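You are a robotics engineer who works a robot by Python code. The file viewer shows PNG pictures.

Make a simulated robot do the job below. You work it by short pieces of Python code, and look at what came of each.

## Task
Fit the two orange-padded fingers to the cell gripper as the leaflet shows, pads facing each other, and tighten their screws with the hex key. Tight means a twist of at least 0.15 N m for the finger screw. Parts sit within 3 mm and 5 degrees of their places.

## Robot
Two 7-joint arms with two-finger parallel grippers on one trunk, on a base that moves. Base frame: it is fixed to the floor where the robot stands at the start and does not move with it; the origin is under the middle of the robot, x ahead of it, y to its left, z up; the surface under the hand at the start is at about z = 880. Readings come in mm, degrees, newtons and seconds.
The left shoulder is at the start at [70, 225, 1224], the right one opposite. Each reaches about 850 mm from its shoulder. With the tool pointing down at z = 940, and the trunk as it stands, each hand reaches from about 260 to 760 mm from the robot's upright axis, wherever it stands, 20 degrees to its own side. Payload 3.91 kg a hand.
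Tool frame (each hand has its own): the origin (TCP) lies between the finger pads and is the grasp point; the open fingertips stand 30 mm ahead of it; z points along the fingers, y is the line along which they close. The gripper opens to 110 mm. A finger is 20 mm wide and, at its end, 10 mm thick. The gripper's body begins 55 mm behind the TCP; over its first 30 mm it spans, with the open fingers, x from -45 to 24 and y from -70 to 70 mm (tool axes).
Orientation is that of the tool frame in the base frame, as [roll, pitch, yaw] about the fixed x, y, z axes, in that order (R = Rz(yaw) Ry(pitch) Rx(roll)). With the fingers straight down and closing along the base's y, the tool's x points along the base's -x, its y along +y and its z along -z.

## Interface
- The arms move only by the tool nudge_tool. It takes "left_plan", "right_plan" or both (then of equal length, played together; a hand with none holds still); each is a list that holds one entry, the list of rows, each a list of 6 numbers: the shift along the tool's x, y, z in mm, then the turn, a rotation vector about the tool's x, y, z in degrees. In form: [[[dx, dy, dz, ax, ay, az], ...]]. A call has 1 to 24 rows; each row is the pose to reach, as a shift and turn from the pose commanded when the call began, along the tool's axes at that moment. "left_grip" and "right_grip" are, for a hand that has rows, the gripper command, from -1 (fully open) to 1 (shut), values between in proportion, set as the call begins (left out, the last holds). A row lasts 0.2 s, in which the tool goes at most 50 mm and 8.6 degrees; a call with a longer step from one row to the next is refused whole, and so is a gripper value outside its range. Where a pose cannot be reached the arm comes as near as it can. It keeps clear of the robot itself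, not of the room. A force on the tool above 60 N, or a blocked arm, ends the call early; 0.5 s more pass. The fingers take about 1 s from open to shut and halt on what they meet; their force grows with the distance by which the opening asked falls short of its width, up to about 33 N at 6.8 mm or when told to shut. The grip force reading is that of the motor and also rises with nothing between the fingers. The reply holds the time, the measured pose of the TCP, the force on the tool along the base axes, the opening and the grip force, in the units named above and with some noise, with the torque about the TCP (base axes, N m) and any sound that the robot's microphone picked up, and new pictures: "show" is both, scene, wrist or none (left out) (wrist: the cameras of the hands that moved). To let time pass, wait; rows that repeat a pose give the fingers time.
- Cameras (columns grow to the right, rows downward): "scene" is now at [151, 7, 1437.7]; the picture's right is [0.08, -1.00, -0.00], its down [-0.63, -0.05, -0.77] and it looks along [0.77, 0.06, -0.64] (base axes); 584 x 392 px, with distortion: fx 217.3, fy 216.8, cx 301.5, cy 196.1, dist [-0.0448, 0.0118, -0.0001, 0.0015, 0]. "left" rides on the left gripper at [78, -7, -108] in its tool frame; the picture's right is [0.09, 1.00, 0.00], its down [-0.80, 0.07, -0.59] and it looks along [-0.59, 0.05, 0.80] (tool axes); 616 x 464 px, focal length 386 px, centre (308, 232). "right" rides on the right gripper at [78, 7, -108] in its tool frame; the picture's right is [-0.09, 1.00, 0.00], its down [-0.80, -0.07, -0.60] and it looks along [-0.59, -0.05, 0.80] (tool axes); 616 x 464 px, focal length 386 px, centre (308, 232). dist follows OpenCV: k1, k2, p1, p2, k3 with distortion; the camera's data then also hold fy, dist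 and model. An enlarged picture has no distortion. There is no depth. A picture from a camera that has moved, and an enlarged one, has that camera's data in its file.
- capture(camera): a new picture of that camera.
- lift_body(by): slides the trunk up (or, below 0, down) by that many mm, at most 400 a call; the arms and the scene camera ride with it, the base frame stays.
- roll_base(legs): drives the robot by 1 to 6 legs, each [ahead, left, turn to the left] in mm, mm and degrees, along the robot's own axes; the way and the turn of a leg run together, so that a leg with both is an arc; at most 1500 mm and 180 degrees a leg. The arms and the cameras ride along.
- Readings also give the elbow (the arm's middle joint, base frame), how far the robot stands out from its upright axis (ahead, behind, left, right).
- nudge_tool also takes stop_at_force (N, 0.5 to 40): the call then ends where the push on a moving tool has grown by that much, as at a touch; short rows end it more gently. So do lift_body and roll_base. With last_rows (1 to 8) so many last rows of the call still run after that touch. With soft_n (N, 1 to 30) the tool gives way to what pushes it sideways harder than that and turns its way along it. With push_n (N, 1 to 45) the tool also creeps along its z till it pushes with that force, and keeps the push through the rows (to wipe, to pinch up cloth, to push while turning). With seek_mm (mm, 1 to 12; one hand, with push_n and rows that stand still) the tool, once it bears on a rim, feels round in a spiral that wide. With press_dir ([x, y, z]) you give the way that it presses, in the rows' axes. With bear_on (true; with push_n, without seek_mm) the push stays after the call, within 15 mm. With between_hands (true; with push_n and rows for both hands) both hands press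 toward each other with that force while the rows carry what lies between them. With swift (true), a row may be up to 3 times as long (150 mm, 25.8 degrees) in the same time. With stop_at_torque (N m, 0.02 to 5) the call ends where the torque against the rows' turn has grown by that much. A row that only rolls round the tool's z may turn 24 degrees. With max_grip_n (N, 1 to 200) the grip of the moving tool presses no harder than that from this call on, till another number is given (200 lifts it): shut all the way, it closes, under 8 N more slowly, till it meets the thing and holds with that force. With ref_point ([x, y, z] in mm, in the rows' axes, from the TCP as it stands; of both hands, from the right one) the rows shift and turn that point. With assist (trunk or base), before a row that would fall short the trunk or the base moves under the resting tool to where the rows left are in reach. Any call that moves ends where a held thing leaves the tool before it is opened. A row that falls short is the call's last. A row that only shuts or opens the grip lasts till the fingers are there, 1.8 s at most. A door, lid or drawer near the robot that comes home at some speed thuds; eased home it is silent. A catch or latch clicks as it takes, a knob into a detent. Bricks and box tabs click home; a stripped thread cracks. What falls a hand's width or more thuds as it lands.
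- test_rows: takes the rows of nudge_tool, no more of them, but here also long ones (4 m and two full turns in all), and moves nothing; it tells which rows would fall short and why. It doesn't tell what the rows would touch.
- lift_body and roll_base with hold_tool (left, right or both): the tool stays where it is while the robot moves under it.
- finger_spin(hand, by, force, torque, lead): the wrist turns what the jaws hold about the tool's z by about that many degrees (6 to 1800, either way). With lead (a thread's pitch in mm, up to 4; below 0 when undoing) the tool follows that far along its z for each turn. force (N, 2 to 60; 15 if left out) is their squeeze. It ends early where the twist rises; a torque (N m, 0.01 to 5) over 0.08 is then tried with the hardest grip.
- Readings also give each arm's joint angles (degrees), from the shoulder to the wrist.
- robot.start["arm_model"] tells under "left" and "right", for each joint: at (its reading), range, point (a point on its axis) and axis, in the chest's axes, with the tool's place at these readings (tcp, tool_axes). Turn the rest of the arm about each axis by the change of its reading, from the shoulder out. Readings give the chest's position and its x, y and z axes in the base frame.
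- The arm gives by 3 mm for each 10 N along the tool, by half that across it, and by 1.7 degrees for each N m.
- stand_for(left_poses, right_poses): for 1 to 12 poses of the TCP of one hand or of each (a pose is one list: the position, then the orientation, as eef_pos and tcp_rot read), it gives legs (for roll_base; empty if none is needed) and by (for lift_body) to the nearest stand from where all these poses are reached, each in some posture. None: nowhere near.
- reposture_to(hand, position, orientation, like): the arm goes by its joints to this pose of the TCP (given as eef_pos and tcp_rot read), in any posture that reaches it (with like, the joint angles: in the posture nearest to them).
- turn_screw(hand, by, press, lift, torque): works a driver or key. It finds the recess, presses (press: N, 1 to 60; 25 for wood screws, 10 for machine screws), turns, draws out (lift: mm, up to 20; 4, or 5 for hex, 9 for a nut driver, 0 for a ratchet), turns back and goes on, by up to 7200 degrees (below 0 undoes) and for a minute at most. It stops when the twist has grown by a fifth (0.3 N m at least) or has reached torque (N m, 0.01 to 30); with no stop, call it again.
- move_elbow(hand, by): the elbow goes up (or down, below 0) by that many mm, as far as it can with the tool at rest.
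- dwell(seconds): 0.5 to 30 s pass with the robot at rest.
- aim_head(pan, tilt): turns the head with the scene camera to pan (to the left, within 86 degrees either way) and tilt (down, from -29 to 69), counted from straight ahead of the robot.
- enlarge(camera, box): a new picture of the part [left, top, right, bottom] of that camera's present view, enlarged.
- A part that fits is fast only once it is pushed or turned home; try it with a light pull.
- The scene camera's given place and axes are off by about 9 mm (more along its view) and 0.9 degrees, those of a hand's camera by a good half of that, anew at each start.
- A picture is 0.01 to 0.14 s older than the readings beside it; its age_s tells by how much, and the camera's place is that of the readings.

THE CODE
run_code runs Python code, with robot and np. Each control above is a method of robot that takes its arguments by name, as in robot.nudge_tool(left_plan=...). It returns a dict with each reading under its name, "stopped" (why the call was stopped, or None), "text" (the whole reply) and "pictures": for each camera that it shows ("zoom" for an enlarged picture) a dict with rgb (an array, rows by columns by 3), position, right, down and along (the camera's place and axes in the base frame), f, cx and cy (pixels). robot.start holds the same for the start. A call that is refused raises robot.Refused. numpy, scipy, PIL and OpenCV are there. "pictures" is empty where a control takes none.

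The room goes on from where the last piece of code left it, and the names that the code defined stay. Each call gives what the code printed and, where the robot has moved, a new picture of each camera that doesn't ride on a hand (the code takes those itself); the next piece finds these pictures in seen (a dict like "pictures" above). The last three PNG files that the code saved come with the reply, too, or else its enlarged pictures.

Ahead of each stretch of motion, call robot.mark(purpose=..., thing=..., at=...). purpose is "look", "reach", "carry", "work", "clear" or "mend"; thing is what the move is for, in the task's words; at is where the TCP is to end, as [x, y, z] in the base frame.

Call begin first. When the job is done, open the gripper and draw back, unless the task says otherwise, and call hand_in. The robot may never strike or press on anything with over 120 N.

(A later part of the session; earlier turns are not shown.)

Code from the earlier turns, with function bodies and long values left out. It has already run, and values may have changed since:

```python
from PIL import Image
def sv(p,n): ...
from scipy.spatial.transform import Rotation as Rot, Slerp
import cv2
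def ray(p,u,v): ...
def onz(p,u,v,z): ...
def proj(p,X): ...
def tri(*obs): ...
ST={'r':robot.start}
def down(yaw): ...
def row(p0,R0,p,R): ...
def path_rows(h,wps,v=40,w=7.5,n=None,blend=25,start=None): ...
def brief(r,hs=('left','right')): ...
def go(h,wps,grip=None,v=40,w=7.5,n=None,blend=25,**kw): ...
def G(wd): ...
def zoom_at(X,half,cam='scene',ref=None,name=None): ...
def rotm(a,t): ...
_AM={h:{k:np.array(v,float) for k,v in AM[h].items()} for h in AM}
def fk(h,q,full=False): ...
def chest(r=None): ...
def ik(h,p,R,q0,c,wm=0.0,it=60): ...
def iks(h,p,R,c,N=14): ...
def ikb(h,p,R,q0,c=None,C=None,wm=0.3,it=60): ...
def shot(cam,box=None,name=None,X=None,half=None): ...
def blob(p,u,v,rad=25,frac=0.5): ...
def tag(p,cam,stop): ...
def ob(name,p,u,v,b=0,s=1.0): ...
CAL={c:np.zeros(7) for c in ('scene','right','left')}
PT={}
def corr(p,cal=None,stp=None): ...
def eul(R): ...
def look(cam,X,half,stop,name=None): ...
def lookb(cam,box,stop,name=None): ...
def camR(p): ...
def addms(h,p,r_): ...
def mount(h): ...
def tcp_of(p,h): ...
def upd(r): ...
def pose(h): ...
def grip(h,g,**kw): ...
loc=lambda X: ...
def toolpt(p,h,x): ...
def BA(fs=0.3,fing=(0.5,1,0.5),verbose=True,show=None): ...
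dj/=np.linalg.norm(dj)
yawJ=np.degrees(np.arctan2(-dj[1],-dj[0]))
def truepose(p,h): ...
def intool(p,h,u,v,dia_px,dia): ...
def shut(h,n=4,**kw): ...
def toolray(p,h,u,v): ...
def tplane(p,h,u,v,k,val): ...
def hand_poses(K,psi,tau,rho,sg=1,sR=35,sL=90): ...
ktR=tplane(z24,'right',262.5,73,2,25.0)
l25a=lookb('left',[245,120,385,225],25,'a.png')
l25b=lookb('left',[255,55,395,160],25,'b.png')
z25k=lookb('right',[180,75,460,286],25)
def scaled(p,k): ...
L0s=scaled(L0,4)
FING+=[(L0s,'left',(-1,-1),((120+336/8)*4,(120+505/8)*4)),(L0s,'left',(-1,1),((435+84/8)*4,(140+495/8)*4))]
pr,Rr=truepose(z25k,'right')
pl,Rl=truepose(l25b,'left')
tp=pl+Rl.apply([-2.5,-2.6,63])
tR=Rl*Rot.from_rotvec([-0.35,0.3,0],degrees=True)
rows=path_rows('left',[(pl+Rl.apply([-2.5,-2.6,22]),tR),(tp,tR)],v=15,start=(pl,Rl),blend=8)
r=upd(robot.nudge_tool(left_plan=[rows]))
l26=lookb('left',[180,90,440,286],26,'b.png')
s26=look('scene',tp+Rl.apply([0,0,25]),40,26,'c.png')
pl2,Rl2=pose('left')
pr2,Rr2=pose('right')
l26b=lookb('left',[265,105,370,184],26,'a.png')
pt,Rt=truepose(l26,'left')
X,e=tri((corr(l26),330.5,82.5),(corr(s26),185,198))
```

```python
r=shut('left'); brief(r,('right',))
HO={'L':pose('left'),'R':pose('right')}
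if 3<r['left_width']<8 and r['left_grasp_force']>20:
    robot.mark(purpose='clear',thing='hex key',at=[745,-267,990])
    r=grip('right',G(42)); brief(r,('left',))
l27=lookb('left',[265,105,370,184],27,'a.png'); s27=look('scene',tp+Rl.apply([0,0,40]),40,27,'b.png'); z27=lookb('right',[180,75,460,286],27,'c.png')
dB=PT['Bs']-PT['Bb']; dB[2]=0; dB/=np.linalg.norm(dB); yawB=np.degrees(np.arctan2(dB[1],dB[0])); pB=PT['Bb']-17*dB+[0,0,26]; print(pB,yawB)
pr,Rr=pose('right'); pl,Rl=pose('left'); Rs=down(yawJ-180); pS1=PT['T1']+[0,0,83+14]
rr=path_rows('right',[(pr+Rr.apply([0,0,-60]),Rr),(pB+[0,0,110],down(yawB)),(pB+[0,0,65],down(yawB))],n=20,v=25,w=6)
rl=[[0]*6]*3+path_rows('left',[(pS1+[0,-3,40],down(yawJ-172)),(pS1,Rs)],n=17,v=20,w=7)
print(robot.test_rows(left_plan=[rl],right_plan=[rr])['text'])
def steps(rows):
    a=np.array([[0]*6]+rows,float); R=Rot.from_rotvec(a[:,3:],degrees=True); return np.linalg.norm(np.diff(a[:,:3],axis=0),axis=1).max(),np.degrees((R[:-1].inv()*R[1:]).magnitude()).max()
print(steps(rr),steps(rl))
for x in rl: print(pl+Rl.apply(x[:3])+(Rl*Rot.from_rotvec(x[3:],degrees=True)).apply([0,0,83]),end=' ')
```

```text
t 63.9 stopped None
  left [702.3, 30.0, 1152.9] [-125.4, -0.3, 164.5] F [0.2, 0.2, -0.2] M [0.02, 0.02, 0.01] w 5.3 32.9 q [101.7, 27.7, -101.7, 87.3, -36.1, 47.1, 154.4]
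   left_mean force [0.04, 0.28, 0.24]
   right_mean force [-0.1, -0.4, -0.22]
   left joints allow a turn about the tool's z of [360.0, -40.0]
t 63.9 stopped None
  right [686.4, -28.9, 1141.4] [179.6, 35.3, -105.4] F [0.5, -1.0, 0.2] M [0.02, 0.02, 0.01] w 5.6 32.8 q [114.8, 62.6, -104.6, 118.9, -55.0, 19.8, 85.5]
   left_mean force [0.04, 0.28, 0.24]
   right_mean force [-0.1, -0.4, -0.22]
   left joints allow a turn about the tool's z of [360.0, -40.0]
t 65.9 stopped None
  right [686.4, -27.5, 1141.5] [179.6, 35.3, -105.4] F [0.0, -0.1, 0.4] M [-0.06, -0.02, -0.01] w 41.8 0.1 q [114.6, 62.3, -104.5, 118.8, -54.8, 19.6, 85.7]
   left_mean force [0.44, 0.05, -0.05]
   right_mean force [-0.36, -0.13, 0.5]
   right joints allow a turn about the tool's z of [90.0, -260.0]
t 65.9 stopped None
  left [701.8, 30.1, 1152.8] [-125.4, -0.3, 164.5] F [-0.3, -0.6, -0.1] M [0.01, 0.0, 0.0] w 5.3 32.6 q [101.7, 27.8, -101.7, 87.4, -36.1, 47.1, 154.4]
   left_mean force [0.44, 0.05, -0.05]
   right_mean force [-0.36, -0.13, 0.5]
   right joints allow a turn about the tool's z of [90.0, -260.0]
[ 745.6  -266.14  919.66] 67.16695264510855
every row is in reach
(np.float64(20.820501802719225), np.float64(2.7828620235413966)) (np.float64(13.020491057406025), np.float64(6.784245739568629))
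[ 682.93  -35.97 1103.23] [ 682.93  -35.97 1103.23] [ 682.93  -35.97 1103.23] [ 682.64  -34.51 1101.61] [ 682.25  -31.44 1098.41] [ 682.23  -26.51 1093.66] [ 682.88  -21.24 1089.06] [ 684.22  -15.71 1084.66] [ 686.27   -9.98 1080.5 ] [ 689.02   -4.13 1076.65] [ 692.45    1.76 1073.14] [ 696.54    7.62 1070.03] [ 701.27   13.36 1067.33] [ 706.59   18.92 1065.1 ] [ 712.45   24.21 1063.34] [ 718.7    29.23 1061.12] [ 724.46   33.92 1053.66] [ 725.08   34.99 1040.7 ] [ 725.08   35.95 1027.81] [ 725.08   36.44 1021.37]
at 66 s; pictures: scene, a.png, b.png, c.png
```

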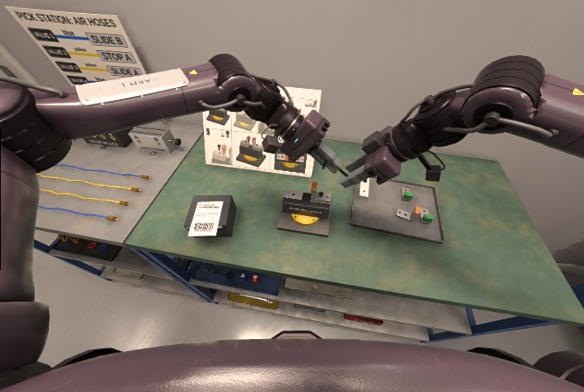

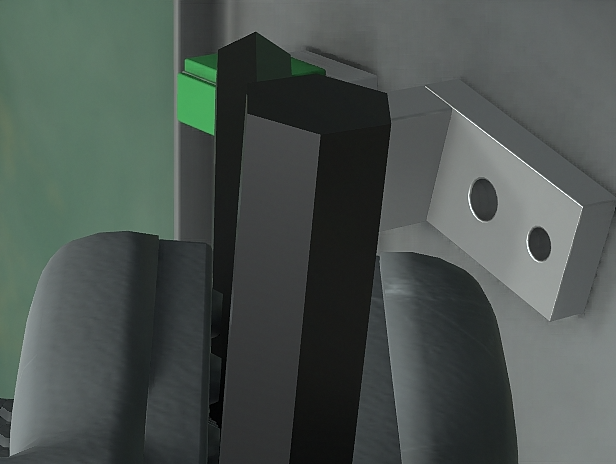

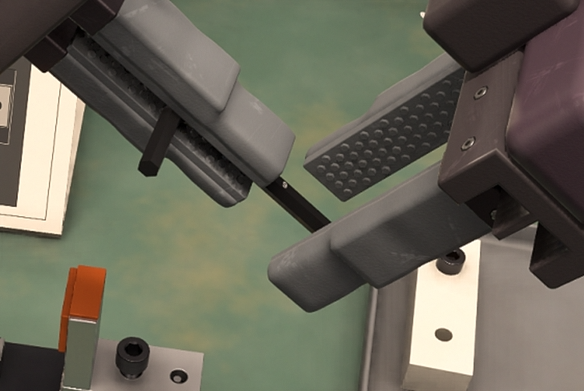

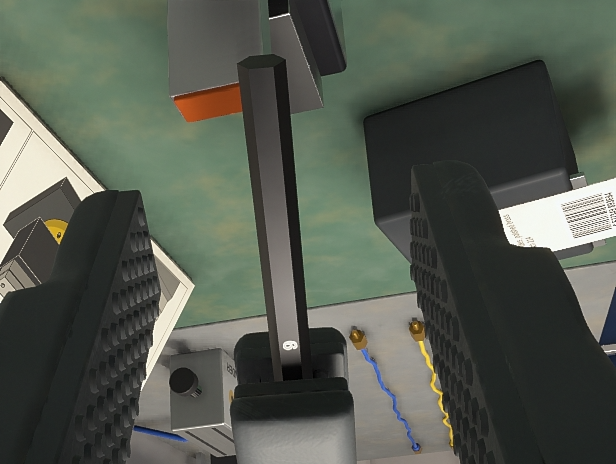

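```python
robot.mark(purpose='carry',thing='hex key',at=list(map(float,pS1)))
r=upd(robot.nudge_tool(left_plan=[rl],right_plan=[rr])); brief(r); print(pose('left')[0],pS1)
L28=lookb('left',[0,0,616,464],28,'a.png'); l28=lookb('left',[255,85,370,171],28,'b.png'); s28=look('scene',PT['T1']+[0,10,15],33,28,'c.png')
print(tplane(l27,'left',255,32,2,83))
```

```text
t 70.3 stopped None
  left [726.0, 36.7, 1105.6] [179.9, -0.1, 85.3] F [-0.4, -0.8, 0.6] M [-0.01, -0.02, 0.0] w 5.3 33.0 q [128.6, -11.2, -131.3, 75.6, -49.3, 47.7, 81.0]
  right [746.1, -267.3, 985.6] [-179.8, 0.1, -112.2] F [0.3, 0.2, 0.0] M [0.01, -0.02, -0.04] w 41.8 0.1 q [109.1, 55.7, -124.6, 87.8, -71.5, 11.0, 58.0]
   left joints allow a turn about the tool's z of [50.0, -110.0]
   right joints allow a turn about the tool's z of [120.0, -230.0]
[ 724.76   32.73 1105.9 ] [ 725.08   36.44 1104.37]
[ 4.41  0.02 83.  ]
at 70 s; pictures: scene, a.png, b.png, c.png
```

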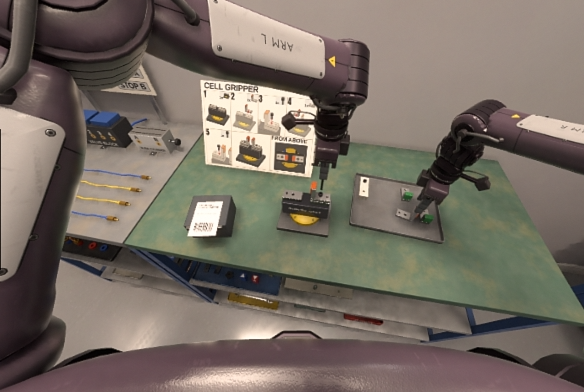

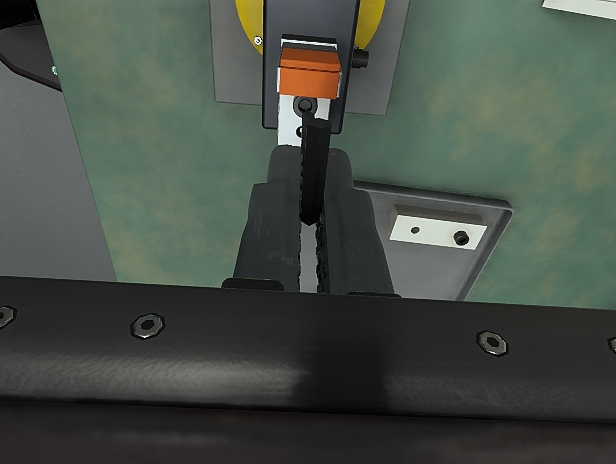

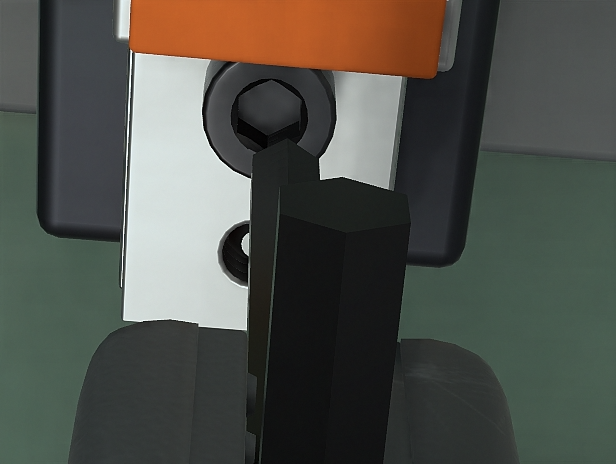

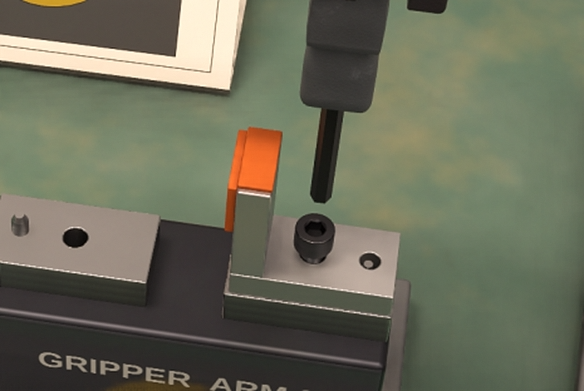

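```python
Xh,e1=tri((corr(l28),269.5,116),(corr(s28),315.5,227)); Xt,e2=tri((corr(l28),285.5,173.5),(corr(s28),322,196)); print(Xh,e1,Xt,e2,Xh-Xt)
pl,Rl=truepose(l28,'left'); print(Rl.inv().apply(Xt-pl),Rl.inv().apply(Xh-pl)); print(intool(l28,'left',269,115.5,132,13.06))
for a in (40,60,70,90,120):
    print(a,robot.test_rows(left_plan=[[[0,0,9,0,0,0],[0,0,15,0,0,a]]])['text'])
print(ST['r']['left_elbow'])
```

```text
[ 723.36   35.77 1010.3 ] [0.79 0.79] [ 724.84   35.11 1024.26] [0.59 0.59] [ -1.48   0.67 -13.97]
[ 2.27 -0.12 81.64] [ 2.8  -1.65 95.6 ]
[ -0.68  -1.14 103.62]
40 every row is in reach
60 every row is in reach
70 every row is in reach
90 every row is in reach
120 every row is in reach
[496.7, 236.8, 1455.9]
at 70 s; pictures: scene
```

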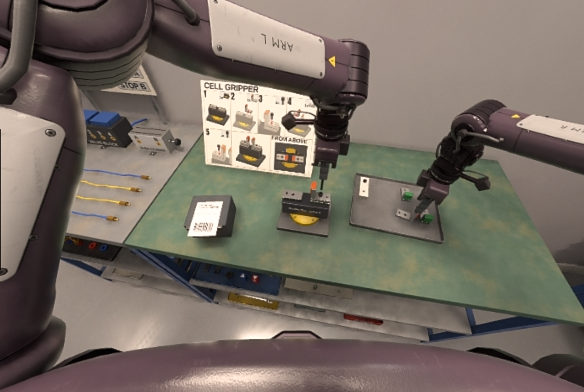

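```python
sh=Xh-Xt+[0,0,6]
robot.mark(purpose='work',thing='first finger screw',at=list(map(float,pl+sh-[0,0,14])))
r=upd(robot.nudge_tool(left_plan=[path_rows('left',[(pl+sh,Rs)],v=5,start=(pl,Rl))])); brief(r,('left',))
l29=lookb('left',[255,85,370,171],29,'a.png'); s29=look('scene',PT['T1']+[0,10,15],33,29)
r=upd(robot.turn_screw(hand='left',by=2200,press=10,lift=5,torque=0.25)); brief(r,('left',)); print(r['text'][-700:])
l30=lookb('left',[255,85,370,171],30,'b.png'); s30=look('scene',PT['T1']+[0,10,15],33,30,'c.png')
```

```text
t 71.4 stopped None
  left [725.2, 35.9, 1098.0] [179.9, 0.0, 84.9] F [0.0, 0.5, 0.0] M [0.0, -0.01, 0.0] w 5.3 33.0 q [124.5, -9.6, -126.7, 74.0, -56.9, 43.5, 75.6]
   left joints allow a turn about the tool's z of [80.0, -110.0]
t 89.5 stopped the arm was blocked; the commanded pose is now the measured one
  left [730.2, 37.7, 1091.5] [-178.9, 1.2, -12.3] F [0.2, 1.0, -0.3] M [-0.04, 0.0, -0.01] w 5.3 32.3 q [133.3, -17.3, -143.5, 77.2, -28.3, 53.5, -3.1]
   the left upper arm leant on something, up to 45 N 
   hardest press of base, trunk or arm so far 41 N
   stops so far 1
   turned 0.0
12.2]
right_force: [0.0, -0.3, -0.4]
right_moment: [0.03, -0.01, 0.02]
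right_width: 41.8
right_grasp_force: 0.0
right_joint angles: [109.1, 55.7, -124.6, 87.8, -71.6, 11.1, 58.0]
right_elbow: [489.5, -379.8, 1335.7]
the left upper arm leant on something, up to 45 N
trunk travel left (down, up): [-781.0, 159.0]
robot x, y, heading: [205.2, 59.5, 4.9]
stands out: [625.0, 265.0, 291.0, 542.0]
chest position: [211.1, 56.8, 1286.6]
chest axes: [[0.9963, 0.0856, -0.0046], [-0.0856, 0.9963, 0.0022], [0.0048, -0.0018, 1.0]]
head pan, tilt: [-0.1, 52.0]
hardest press of base, trunk or arm so far: 41 N
stops so far: 1
stopped: the arm was blocked; the commanded pose is now the measured one
turned: 0.0
at 89 s; hardest press of base, trunk or arm so far: 41 N; pictures: scene, a.png, b.png, c.png
```

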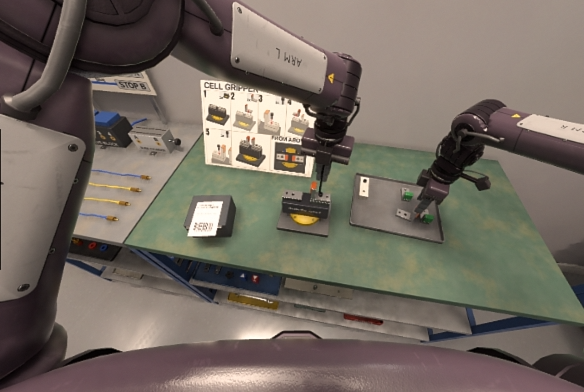

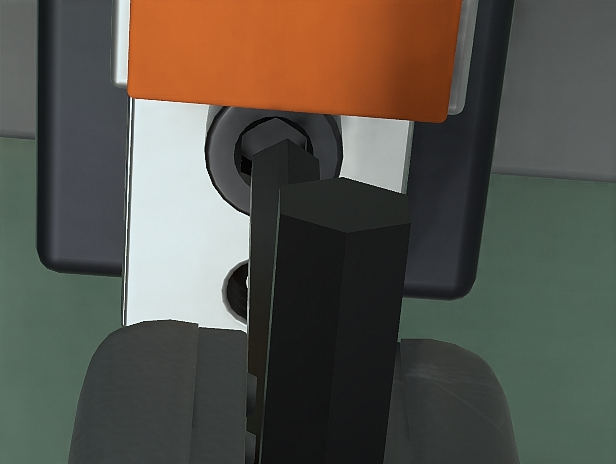

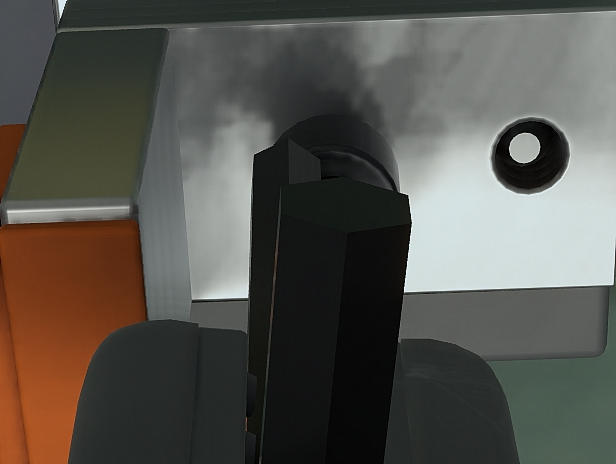

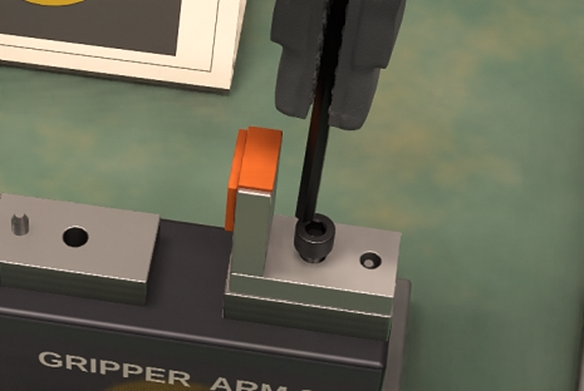

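```python
def manifold(h,p,R,q0,c,C,N=14,step=8):
    m=_AM[h]; lo,hi=m['range'].T; q,e,_,el=ikb(h,p,R,q0,c,C,0.3); 
    if e>.5: return []
    out=[(q,el)]
    for sg in (1,-1):
        qq=q.copy(); prev=None; br=[]
        for i in range(N):
            P,Rt,pts,axs=fk(h,qq,True); J=np.vstack([np.cross(axs,P-pts).T/200,axs.T]); nn=np.linalg.svd(J)[2][-1]
            nn=nn*sg*np.sign(nn[2]) if prev is None else nn*np.sign(nn@prev); prev=nn
            q2,e,mg,el=ikb(h,p,R,qq+step*nn,c,C,0,10)
            if e>.5 or mg<.5: break
            qq=q2; br.append((q2,el))
        out=out+br if sg==1 else br[::-1]+out
    return out
def stand(bx,by,hd,z): return np.array([bx+4,by,z]),Rot.from_euler('z',hd,degrees=True).as_matrix()
for st_ in [(205,60,5,1285),(205,60,5,1400),(205,60,-15,1285),(205,60,-15,1400),(200,-90,5,1285),(200,-90,5,1400)]:
    print(st_)
    for q,el in manifold('left',[725,36,1090],down(-95),[110,0,-118,66,-72,24,70],*stand(*st_),N=24)[::3]: print('   ',q.round(),el.round())
print(robot.test_rows(left_plan=[[[0,0,-10,0,0,0],[0,0,-10,0,0,-97]]])['text'])
```

```text
(205, 60, 5, 1285)
    [ 134.  -17. -144.   79.  -24.   52.   97.] [ 476.  210. 1472.]
    [ 129.  -13. -135.   76.  -42.   49.   85.] [ 493.  228. 1457.]
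    [ 122.  -10. -126.   72.  -58.   43.   74.] [ 512.  243. 1433.]
    [ 115.   -8. -115.   68.  -73.   34.   65.] [ 529.  256. 1403.]
(205, 60, 5, 1400)
    [ 118.  -19. -145.   74.  -30.   40.   93.] [ 518.  205. 1516.]
    [ 112.  -14. -135.   71.  -46.   35.   81.] [ 532.  227. 1495.]
    [ 105.  -10. -124.   67.  -60.   28.   70.] [ 544.  245. 1465.]
    [  97.   -8. -112.   63.  -72.   17.   61.] [ 552.  258. 1431.]
    [ 89.  -6. -98.  58. -82.   4.  55.] [ 554.  265. 1393.]
(205, 60, -15, 1285)
    [ 138.   10. -146.   99.  -39.   40.   94.] [ 545.  247. 1496.]
    [ 131.   17. -134.   97.  -55.   35.   86.] [ 571.  273. 1465.]
    [ 122.   22. -121.   94.  -70.   28.   79.] [ 594.  292. 1427.]
    [ 111.   26. -107.   91.  -82.   19.   74.] [ 612.  304. 1382.]
(205, 60, -15, 1400)
    [ 120.   11. -144.   95.  -41.   26.   91.] [ 598.  238. 1536.]
    [ 112.   18. -131.   93.  -55.   20.   83.] [ 614.  268. 1499.]
    [ 103.   24. -117.   90.  -68.   12.   76.] [ 624.  290. 1455.]
    [  92.   27. -102.   88.  -79.    3.   71.] [ 628.  303. 1409.]
(200, -90, 5, 1285)
    [ 134.    4. -145.   91.  -39.   44.   75.] [ 473.  172. 1484.]
    [ 128.   10. -134.   88.  -55.   38.   65.] [ 488.  201. 1457.]
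    [ 120.   15. -121.   85.  -70.   31.   58.] [ 503.  224. 1422.]
    [ 110.   18. -108.   81.  -82.   21.   52.] [ 516.  239. 1381.]
(200, -90, 5, 1400)
    [ 117.    5. -143.   87.  -41.   30.   72.] [ 520.  179. 1525.]
    [ 110.   11. -131.   84.  -55.   23.   63.] [ 527.  210. 1492.]
    [ 102.   16. -117.   81.  -68.   15.   55.] [ 531.  232. 1452.]
    [  92.   19. -102.   78.  -79.    5.   49.] [ 531.  244. 1409.]
every row is in reach
at 89 s; hardest press of base, trunk or arm so far: 41 N; pictures: scene
```

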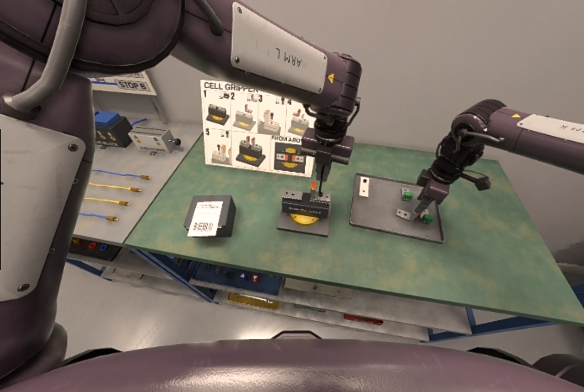

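```python
pl,Rl=pose('left'); up=PT['T1']+dj*3+[0,0,83+36]
robot.mark(purpose='mend',thing='first finger screw',at=list(map(float,up)))
r=go('left',[(pl+[-2,-3,12],down(-187)),(up,down(-95))],v=12,w=7.5,blend=6)
r=upd(robot.roll_base(legs=[[0,0,-15]],hold_tool='both')); brief(r); print(r['robot x, y, heading'],r['left_elbow'],r['stands out'])
L31=lookb('left',[0,0,616,464],31,'a.png'); l31=look('left',PT['T1'],55,31,'b.png'); s31=look('scene',PT['T1']+[0,10,15],33,31,'c.png')
```

```text
t 93.8 stopped None
  left [724.6, 33.9, 1124.5] [179.7, -0.2, 84.9] F [0.4, 0.2, 0.3] M [0.0, -0.03, 0.0] w 5.3 32.5 q [120.5, -7.8, -116.2, 68.7, -72.6, 38.5, 65.5]
   left joints allow a turn about the tool's z of [130.0, -110.0]
   the left upper arm leant on something, up to 37 N 
   hardest press of base, trunk or arm so far 41 N
   stops so far 1
t 96.7 stopped None
  left [723.9, 31.6, 1124.9] [179.8, 0.1, 84.3] F [-0.2, 0.4, 0.0] M [0.05, -0.01, 0.01] w 5.3 32.1 q [122.5, 15.8, -116.5, 88.3, -74.2, 31.1, 74.4]
  right [744.7, -269.6, 985.9] [-179.7, 0.2, -112.8] F [-0.5, -0.1, 0.6] M [0.02, -0.02, 0.04] w 41.8 0.1 q [102.1, 29.3, -119.5, 71.0, -70.4, 17.3, 54.6]
   hardest press of base, trunk or arm so far 41 N
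   stops so far 1
[206.3, 62.9, -10.0] [576.2, 288.6, 1435.8] [650.0, 265.0, 363.0, 437.0]
at 97 s; hardest press of base, trunk or arm so far: 41 N; pictures: scene, a.png, b.png, c.png
```

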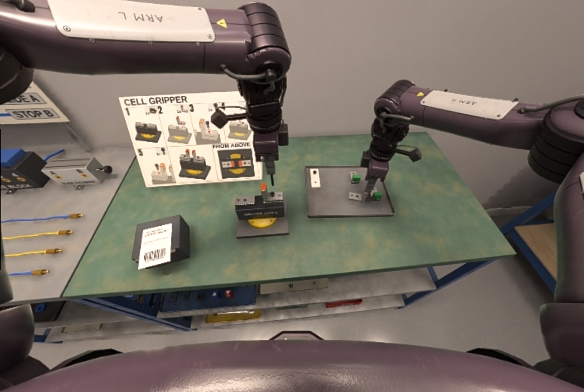

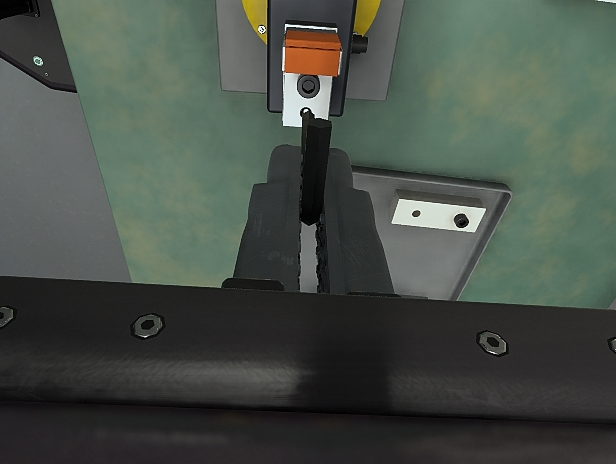

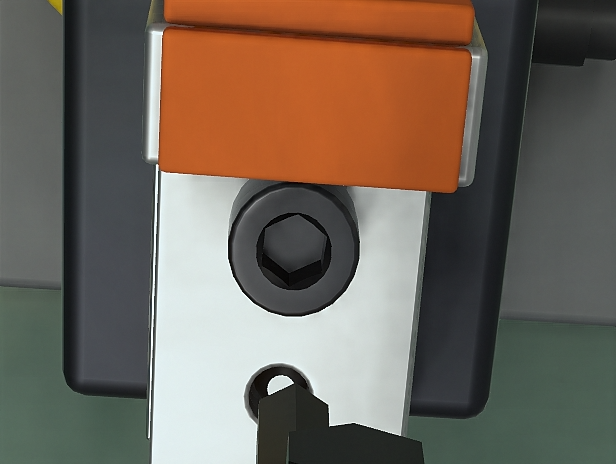

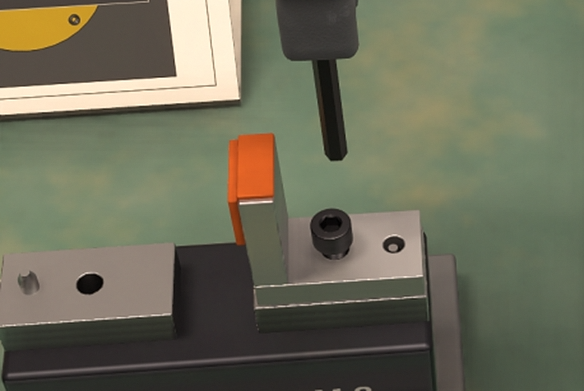

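```python
Xh,e1=tri((corr(l31),294.5,250.5),(corr(s31),331.5,222.5)); Xt,e2=tri((corr(l31),293.5,420),(corr(s31),336.5,153)); print(Xh,e1,Xt,e2,Xh-Xt)
pl,Rl=truepose(l31,'left'); print(Rl.inv().apply(Xt-pl),Rl.inv().apply(Xh-pl))
tipL=np.array([1.0,0,82.7]); Xh2=onz(corr(l31),294.5,250.5,PT['T1'][2]); print(Xh2,Xh2-(pl+Rl.apply(tipL)))
sh=(Xh-Xt+Xh2-(pl+Rl.apply(tipL)))/2; Rs=down(-99); tgt=pl+Rl.apply(tipL)+sh+[0,0,5.5]-Rs.apply(tipL)
robot.mark(purpose='work',thing='first finger screw',at=list(map(float,tgt-[0,0,14])))
r=upd(robot.nudge_tool(left_plan=[path_rows('left',[(tgt,Rs)],v=10,start=(pl,Rl))])); brief(r,('left',))
l32=lookb('left',[255,85,370,171],32,'a.png'); s32=look('scene',PT['T1']+[0,10,15],33,32,'b.png')
```

```text
[ 723.68   35.6  1009.43] [0.5 0.5] [ 723.18   31.08 1042.97] [0.52 0.52] [  0.5    4.52 -33.54]
[ 1.93 -0.15 82.35] [  6.47  -0.19 115.89]
[ 723.85   34.51 1007.37] [  0.61   4.37 -35.25]
t 98.1 stopped None
  left [724.9, 35.0, 1097.5] [-179.9, -0.2, 81.0] F [0.4, 0.4, -0.6] M [0.02, 0.0, -0.02] w 5.3 32.7 q [122.1, 15.3, -121.0, 90.0, -68.5, 30.5, 73.4]
   left joints allow a turn about the tool's z of [260.0, -100.0]
   hardest press of base, trunk or arm so far 41 N
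   stops so far 1
at 98 s; hardest press of base, trunk or arm so far: 41 N; pictures: scene, a.png, b.png
```

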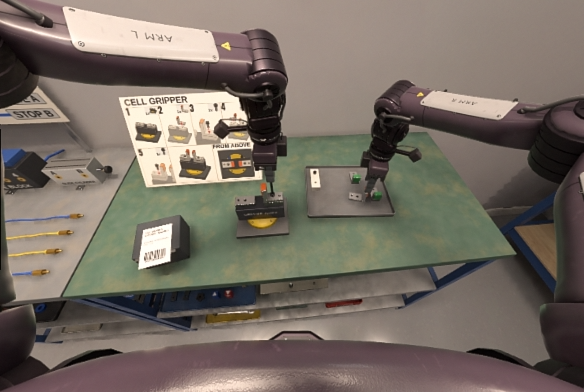

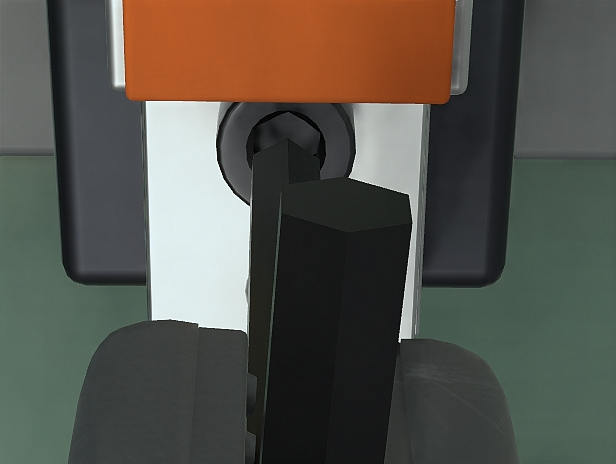

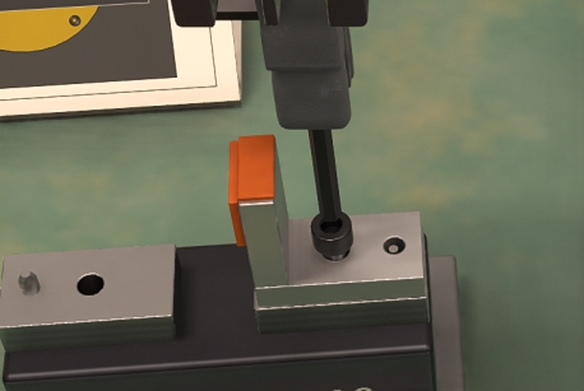

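```python
p32=pose('left')
r=upd(robot.turn_screw(hand='left',by=2200,press=10,lift=5,torque=0.25)); brief(r,('left',))
l33=lookb('left',[255,85,370,171],33,'b.png'); s33=look('scene',PT['T1']+[0,10,15],33,33,'c.png')
```

```text
t 154.7 stopped None
  left [725.5, 37.1, 1095.0] [179.7, 0.2, -151.1] F [-0.2, -0.8, 0.2] M [-0.01, 0.03, -0.02] w 5.3 33.0 q [139.0, 2.5, -146.9, 96.1, -32.8, 43.7, -140.0]
   hardest press of base, trunk or arm so far 41 N
   stops so far 1
   turned 401.0
at 155 s; hardest press of base, trunk or arm so far: 41 N; pictures: scene, b.png, c.png
```

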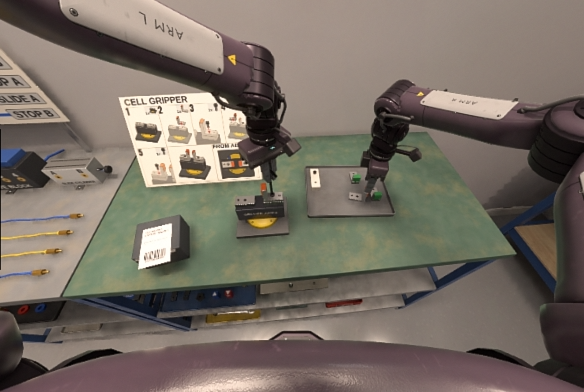

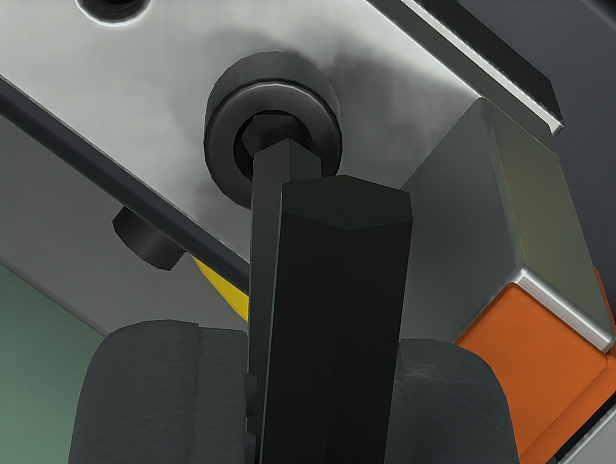

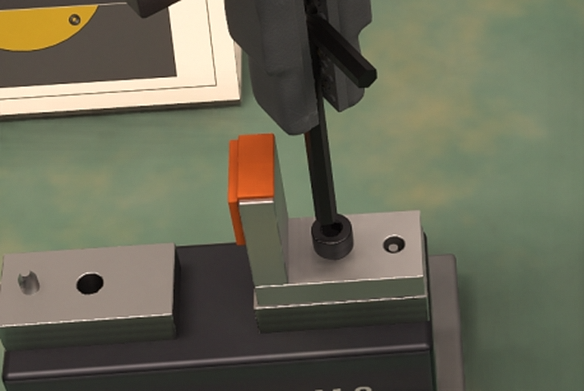

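```python
def rewind(off,ang,h='left'):
    # off: shift of the tip (base frame); ang: turn back about the vertical, tip as the pivot
    pl,Rl=pose(h); t0=pl+Rl.apply(tipL); x=Rl.apply([1,0,0]); yaw=np.degrees(np.arctan2(-x[1],-x[0]))
    lean=(Rl.inv()*down(yaw)).as_rotvec(); rows=[]
    for f,a in ((.5,3),(1,10)):
        R=Rot.from_euler('z',a,degrees=True)*Rl*Rot.from_rotvec(lean*f); rows.append(row(pl,Rl,t0+f*np.array(off)-R.apply(tipL*[0,0,1])-((1-f)*Rl.apply(tipL*[1,1,0])+f*down(yaw+ang).apply(tipL*[1,1,0])),R))
    pe=t0+np.array(off)-down(yaw+ang).apply(tipL); n=int(np.ceil((ang-20)/23))
    for a in list(np.linspace(10,ang-10,n+1)[1:])+[ang]: rows.append(row(pl,Rl,pe,down(yaw+a)))
    return rows
pl,Rl=pose('left'); zh=PT['T1'][2]-401/360*1.25; Xh=onz(corr(l33),273.5,145.5,zh); off=Xh+[0,0,5]-(pl+Rl.apply(tipL)); print(Xh,off,pl)
rows=rewind(off,300); print(np.array(rows).round(1)); print(robot.test_rows(left_plan=[rows])['text'])
r=upd(robot.nudge_tool(left_plan=[rows])); brief(r,('left',))
l34=lookb('left',[255,85,370,171],34,'a.png'); s34=look('scene',PT['T1']+[0,10,15],33,34,'b.png')
```

```text
[ 723.09   34.95 1005.98] [ 0.08 -1.15 -1.42] [ 723.8    35.97 1095.1 ]
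[[   0.3   -0.7    0.7    0.2    0.1   -3. ]
 [   0.6   -1.4    1.4    0.3    0.3  -10. ]
 [   0.6   -1.4    1.4    0.3    0.3  -31.5]
 [   0.6   -1.4    1.4    0.2    0.4  -53.1]
 [   0.6   -1.4    1.4    0.1    0.4  -74.6]
 [   0.6   -1.4    1.4    0.     0.5  -96.2]
 [   0.6   -1.4    1.4   -0.1    0.5 -117.7]
 [   0.6   -1.4    1.4   -0.2    0.5 -139.2]
 [   0.6   -1.4    1.4   -0.3    0.5 -160.8]
 [   0.6   -1.4    1.4    0.4   -0.5  177.7]
 [   0.6   -1.4    1.4    0.5   -0.4  156.2]
 [   0.6   -1.4    1.4    0.5   -0.3  134.6]
 [   0.6   -1.4    1.4    0.5   -0.2  113.1]
 [   0.6   -1.4    1.4    0.5   -0.1   91.5]
 [   0.6   -1.4    1.4    0.5    0.    70. ]
 [   0.6   -1.4    1.4    0.4    0.1   60. ]]
left hand would fall short: row 10, 11, 12, 13, 14, 15, 16 (row 10: joint 3, 7 at its end (1 is at the shoulder); short by 1.0 mm and 145.0 degrees; another posture of the arm reaches the last pose; with assist the robot looks for a place from which the rows are in reach)
t 158.4 stopped None
  left [724.4, 36.5, 1093.5] [180.0, 0.1, 148.7] F [-1.2, -1.4, -0.2] M [0.0, -0.01, 0.01] w 5.3 32.6 q [117.9, 17.4, -115.4, 89.4, -73.6, 26.4, 139.0]
   left joints allow a turn about the tool's z of [330.0, -30.0]
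   hardest press of base, trunk or arm so far 41 N
   stops so far 1
at 158 s; hardest press of base, trunk or arm so far: 41 N; pictures: scene, a.png, b.png
```

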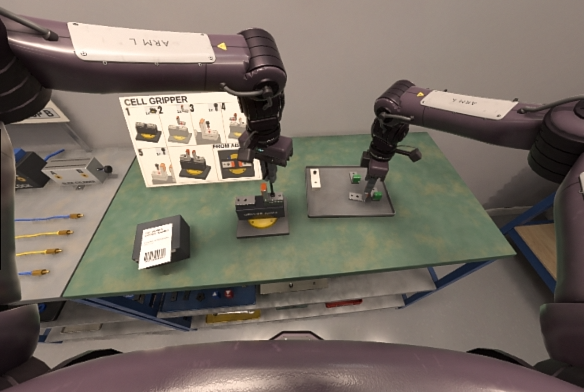

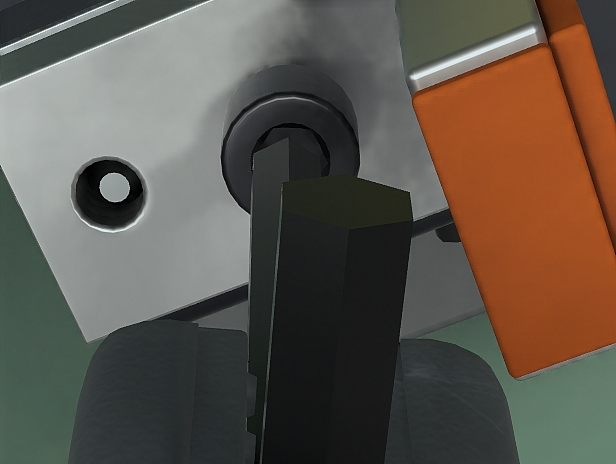

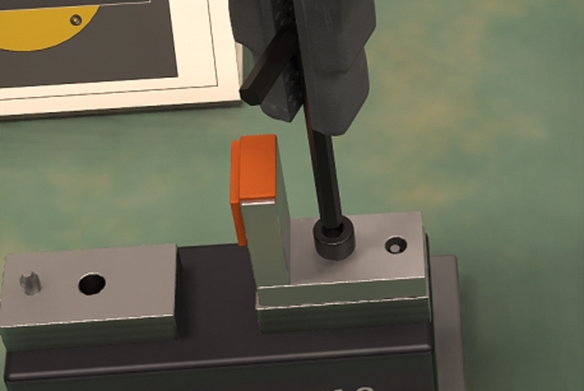

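```python
r=upd(robot.turn_screw(hand='left',by=1800,press=10,lift=5,torque=0.25)); brief(r,('left',))
l35=lookb('left',[255,85,370,171],35,'b.png'); s35=look('scene',PT['T1']+[0,10,15],33,35,'c.png')
```

```text
t 221.0 stopped the bit has found no recess
  left [726.8, 34.1, 1088.9] [179.6, 0.2, 85.9] F [0.6, 0.2, -1.1] M [0.04, 0.0, 0.01] w 5.3 33.1 q [112.1, 18.7, -108.3, 87.1, -79.7, 20.8, 73.1]
   left_mean force [-0.17, 0.18, 3.72]
   right_mean force [-0.04, -0.02, -0.04]
   hardest press of base, trunk or arm so far 41 N
   stops so far 1
   turned 0.0
at 221 s; hardest press of base, trunk or arm so far: 41 N; pictures: scene, b.png, c.png
```

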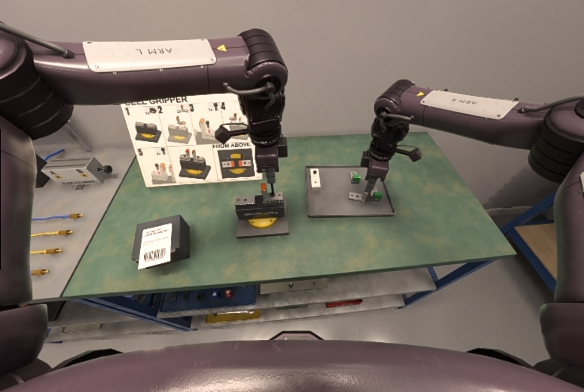

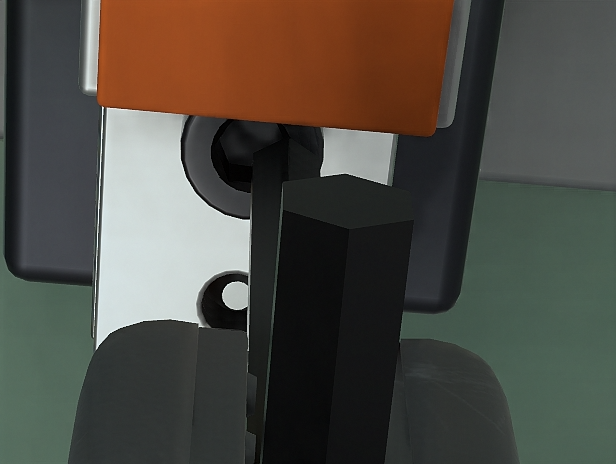

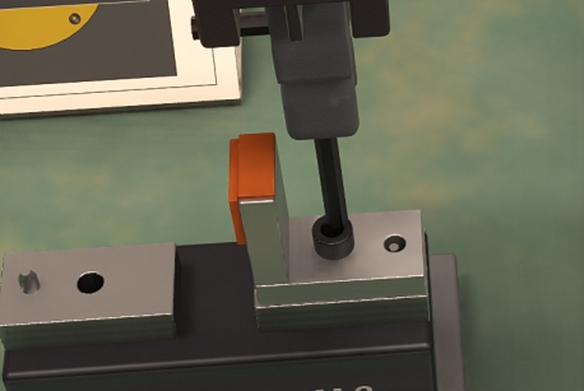

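```python
def avgshot(cam,box,stop,N=6):
    p=lookb(cam,box,stop); p['rgb']=np.mean([p['rgb']]+[robot.enlarge(camera=cam,box=box)['pictures']['zoom']['rgb'] for i in range(N-1)],0); return p
def projN(c,X):
    d=X-c['position']; a=d@c['along']; return c['cx']+c['f']*(d@c['right'])/a-.5,c['cy']+c['f']*(d@c['down'])/a-.5
def rect(p,C,half=10,k=20,gam=.55):
    # top view: up is +x, left is +y
    g=(np.arange(2*half*k)+.5)/k-half; X=np.stack(np.broadcast_arrays(C[0]-g[:,None],C[1]-g[None,:],C[2]),-1)
    u,v=projN(corr(p),X); im=cv2.remap(np.asarray(p['rgb'],np.float32),u.astype(np.float32),v.astype(np.float32),cv2.INTER_CUBIC)
    return (np.clip(im/130,0,1)**gam*255).astype(np.uint8)
def sbox(X,half=33):
    ref=dict(robot.capture(camera='scene')['pictures']['scene']); ref['cam']='scene'; u,v=proj(corr(ref),X); return [int(u-half),int(v-half*.67),int(u+half),int(v+half*.67)]
LB=[255,85,370,171]
la=avgshot('left',LB,35); sa=avgshot('scene',sbox(PT['T1'],25),35)
Xh=onz(corr(la),252.5,148,zh); print(Xh)
Image.fromarray(np.hstack([rect(la,Xh),rect(sa,np.r_[PT['T1'][:2],zh])])).save('a.png')
Image.fromarray((np.clip(la['rgb']/130,0,1)**.55*255).astype(np.uint8)).crop((160,90,440,300)).resize((840,630),Image.BICUBIC).save('b.png')
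pl,Rl=pose('left'); print(pl+Rl.apply(tipL),eul(Rl))
```

```text
[ 723.04   36.   1005.98]
[ 726.11   33.31 1005.84] [179.74173855684495, 0.15045034615587388, 85.75705950201079]
at 221 s; hardest press of base, trunk or arm so far: 41 N; pictures: a.png, b.png
```

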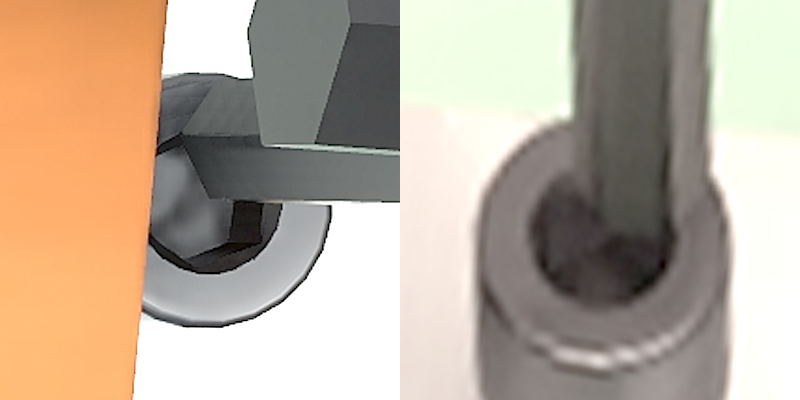

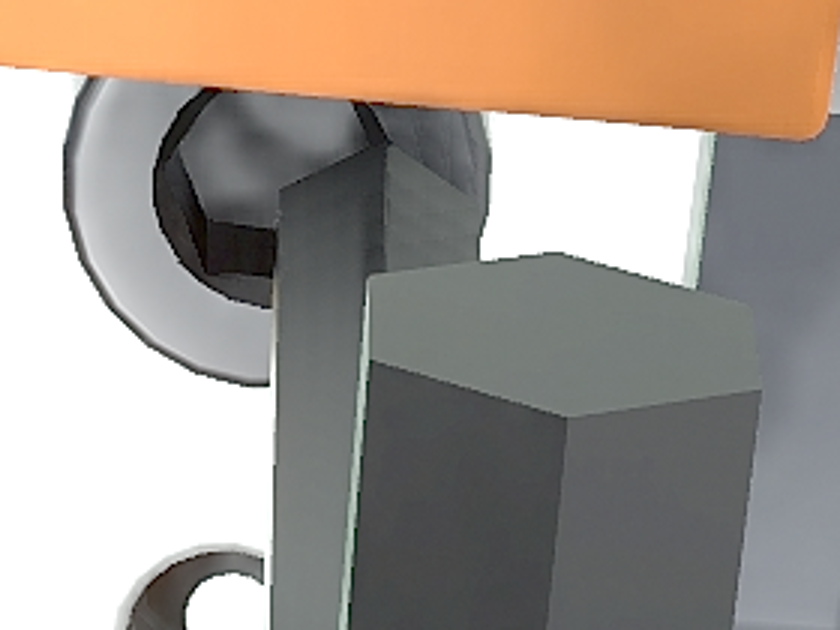

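```python
Xh=Xh+[0.15,0,0]; Rn=down(-64); t0=pl+Rl.apply(tipL)
robot.mark(purpose='mend',thing='first finger screw',at=list(map(float,Xh+[0,0,79])))
rows=path_rows('left',[(pl+[0,0,2.5],down(-90)),(Xh+[0,0,2.5]-Rn.apply(tipL),Rn)],v=3,w=7,blend=1)
r=upd(robot.nudge_tool(left_plan=[rows])); brief(r,('left',))
STOP=[36]
def view(zh,name='a.png'):
    STOP[0]+=1; la=avgshot('left',LB,STOP[0],3); sa=avgshot('scene',sbox(SC,25),STOP[0],3); pl,Rl=pose('left'); t=pl+Rl.apply(tipL); C=np.r_[t[:2],zh]
    im=np.ascontiguousarray(rect(la,C)); x=Rl.apply([1,0,0]); a0=np.arctan2(x[1],x[0])
    cv2.circle(im,(200,200),130,(255,0,0),1); cv2.polylines(im,[np.array([[200-69.3*np.sin(a0+i*np.pi/3),200-69.3*np.cos(a0+i*np.pi/3)] for i in range(6)]).round().astype(np.int32)],True,(0,255,0),1)
    s=np.asarray(Image.fromarray(sa['rgb'].astype(np.uint8)).resize((597,400)))
    Image.fromarray(np.hstack([im,s])).save(name); print('tip',t,'yaw',np.degrees(a0)-180); return la,sa
SC=PT['T1']; la,sa=view(zh)
```

```text
t 223.0 stopped None
  left [724.8, 36.9, 1089.9] [-179.9, 0.3, 115.9] F [-0.3, -0.7, -0.4] M [0.02, -0.02, 0.02] w 5.3 33.3 q [118.6, 17.3, -117.1, 89.7, -71.8, 27.1, 106.6]
   left joints allow a turn about the tool's z of [290.0, -70.0]
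   hardest press of base, trunk or arm so far 41 N
   stops so far 1
tip [ 724.07   35.74 1008.19] yaw -64.08309996659678
at 223 s; hardest press of base, trunk or arm so far: 41 N; pictures: scene, a.png
```

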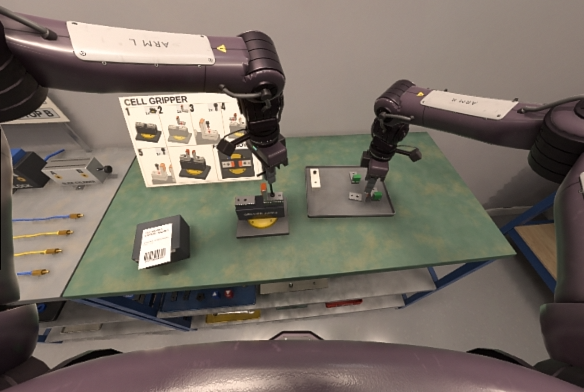

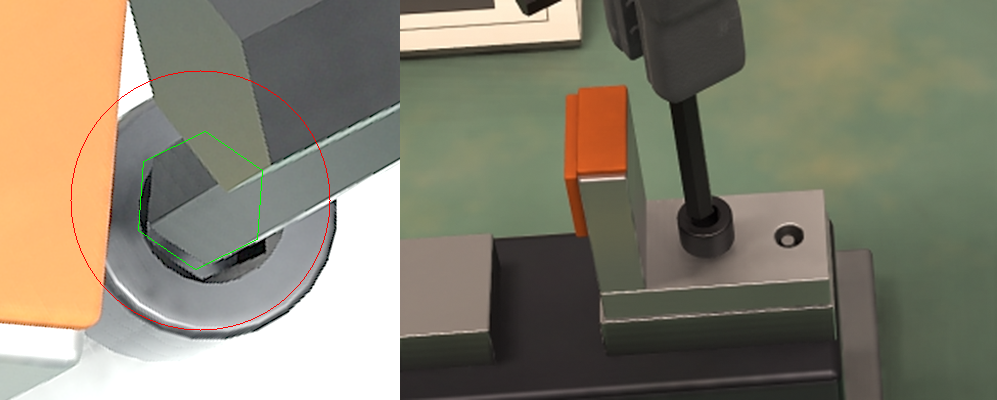

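```python
def setin(dx,dy,h0,dyaw=0):
    pl,Rl=pose('left'); Rn=Rot.from_euler('z',dyaw,degrees=True)*Rl
    zs=[0.3*h0,0.6*h0]+list(np.arange(h0,h0+8.1,1.0))
    r=upd(robot.nudge_tool(left_plan=[[row(pl,Rl,pl+[dx,dy,-z],Rn) for z in zs]],stop_at_force=5)); brief(r,('left',)); return r
robot.mark(purpose='work',thing='first finger screw',at=list(map(float,Xh+[0,0,78])))
r=setin(-.45,-.4,2.2); la,sa=view(zh)
```

```text
t 224.9 stopped stopped in row 7 (left hand): the force on the tool changed by as much as was asked; the commanded pose now lies on the row's line, as far along as the tool got
  left [722.9, 36.0, 1087.9] [-179.9, 0.2, 115.9] F [-0.4, -0.7, -0.1] M [-0.02, 0.04, 0.04] w 5.3 32.4 q [118.3, 17.2, -116.9, 89.8, -71.8, 26.7, 106.8]
   left joints allow a turn about the tool's z of [290.0, -70.0]
   hardest press of base, trunk or arm so far 41 N
   stops so far 1
   stopped in row 7 (left hand) the force on the tool changed by as much as was asked; the commanded pose now lies on the row's line, as far along as the tool got
tip [ 723.54   35.64 1004.38] yaw -64.20316953756333
at 225 s; hardest press of base, trunk or arm so far: 41 N; pictures: scene, a.png
```

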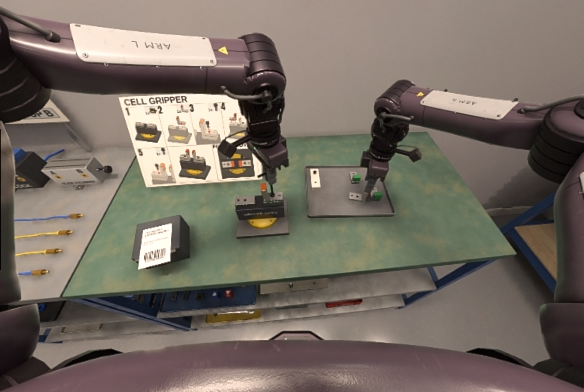

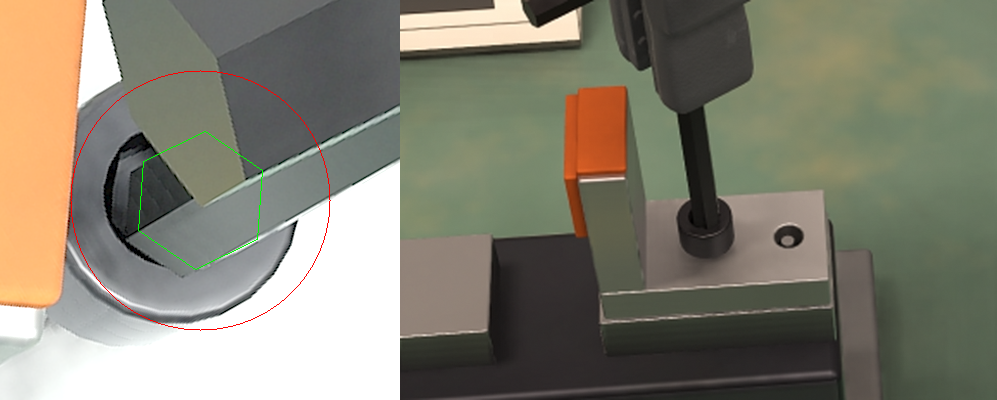

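```python
r=upd(robot.nudge_tool(left_plan=[[[0]*6]*2],push_n=8,seek_mm=2.5)); brief(r,('left',)); la,sa=view(zh)
```

```text
t 241.8 stopped None
  left [722.7, 36.5, 1083.2] [-179.9, 0.1, 115.1] F [3.9, -1.9, 7.3] M [-0.2, -0.29, 0.02] w 5.4 32.7 q [115.9, 18.1, -114.5, 89.4, -73.9, 24.4, 105.0]
   left_mean force [-0.17, 0.41, 7.49]
   right_mean force [0.02, -0.03, -0.02]
   left joints allow a turn about the tool's z of [290.0, -70.0]
   the left tool went since the first touch [0.3, 0.4, -5.0]
   hardest press of base, trunk or arm so far 41 N
   stops so far 1
tip [ 723.29   36.38 1000.83] yaw -64.86713224639365
at 242 s; hardest press of base, trunk or arm so far: 41 N; pictures: scene, a.png
```

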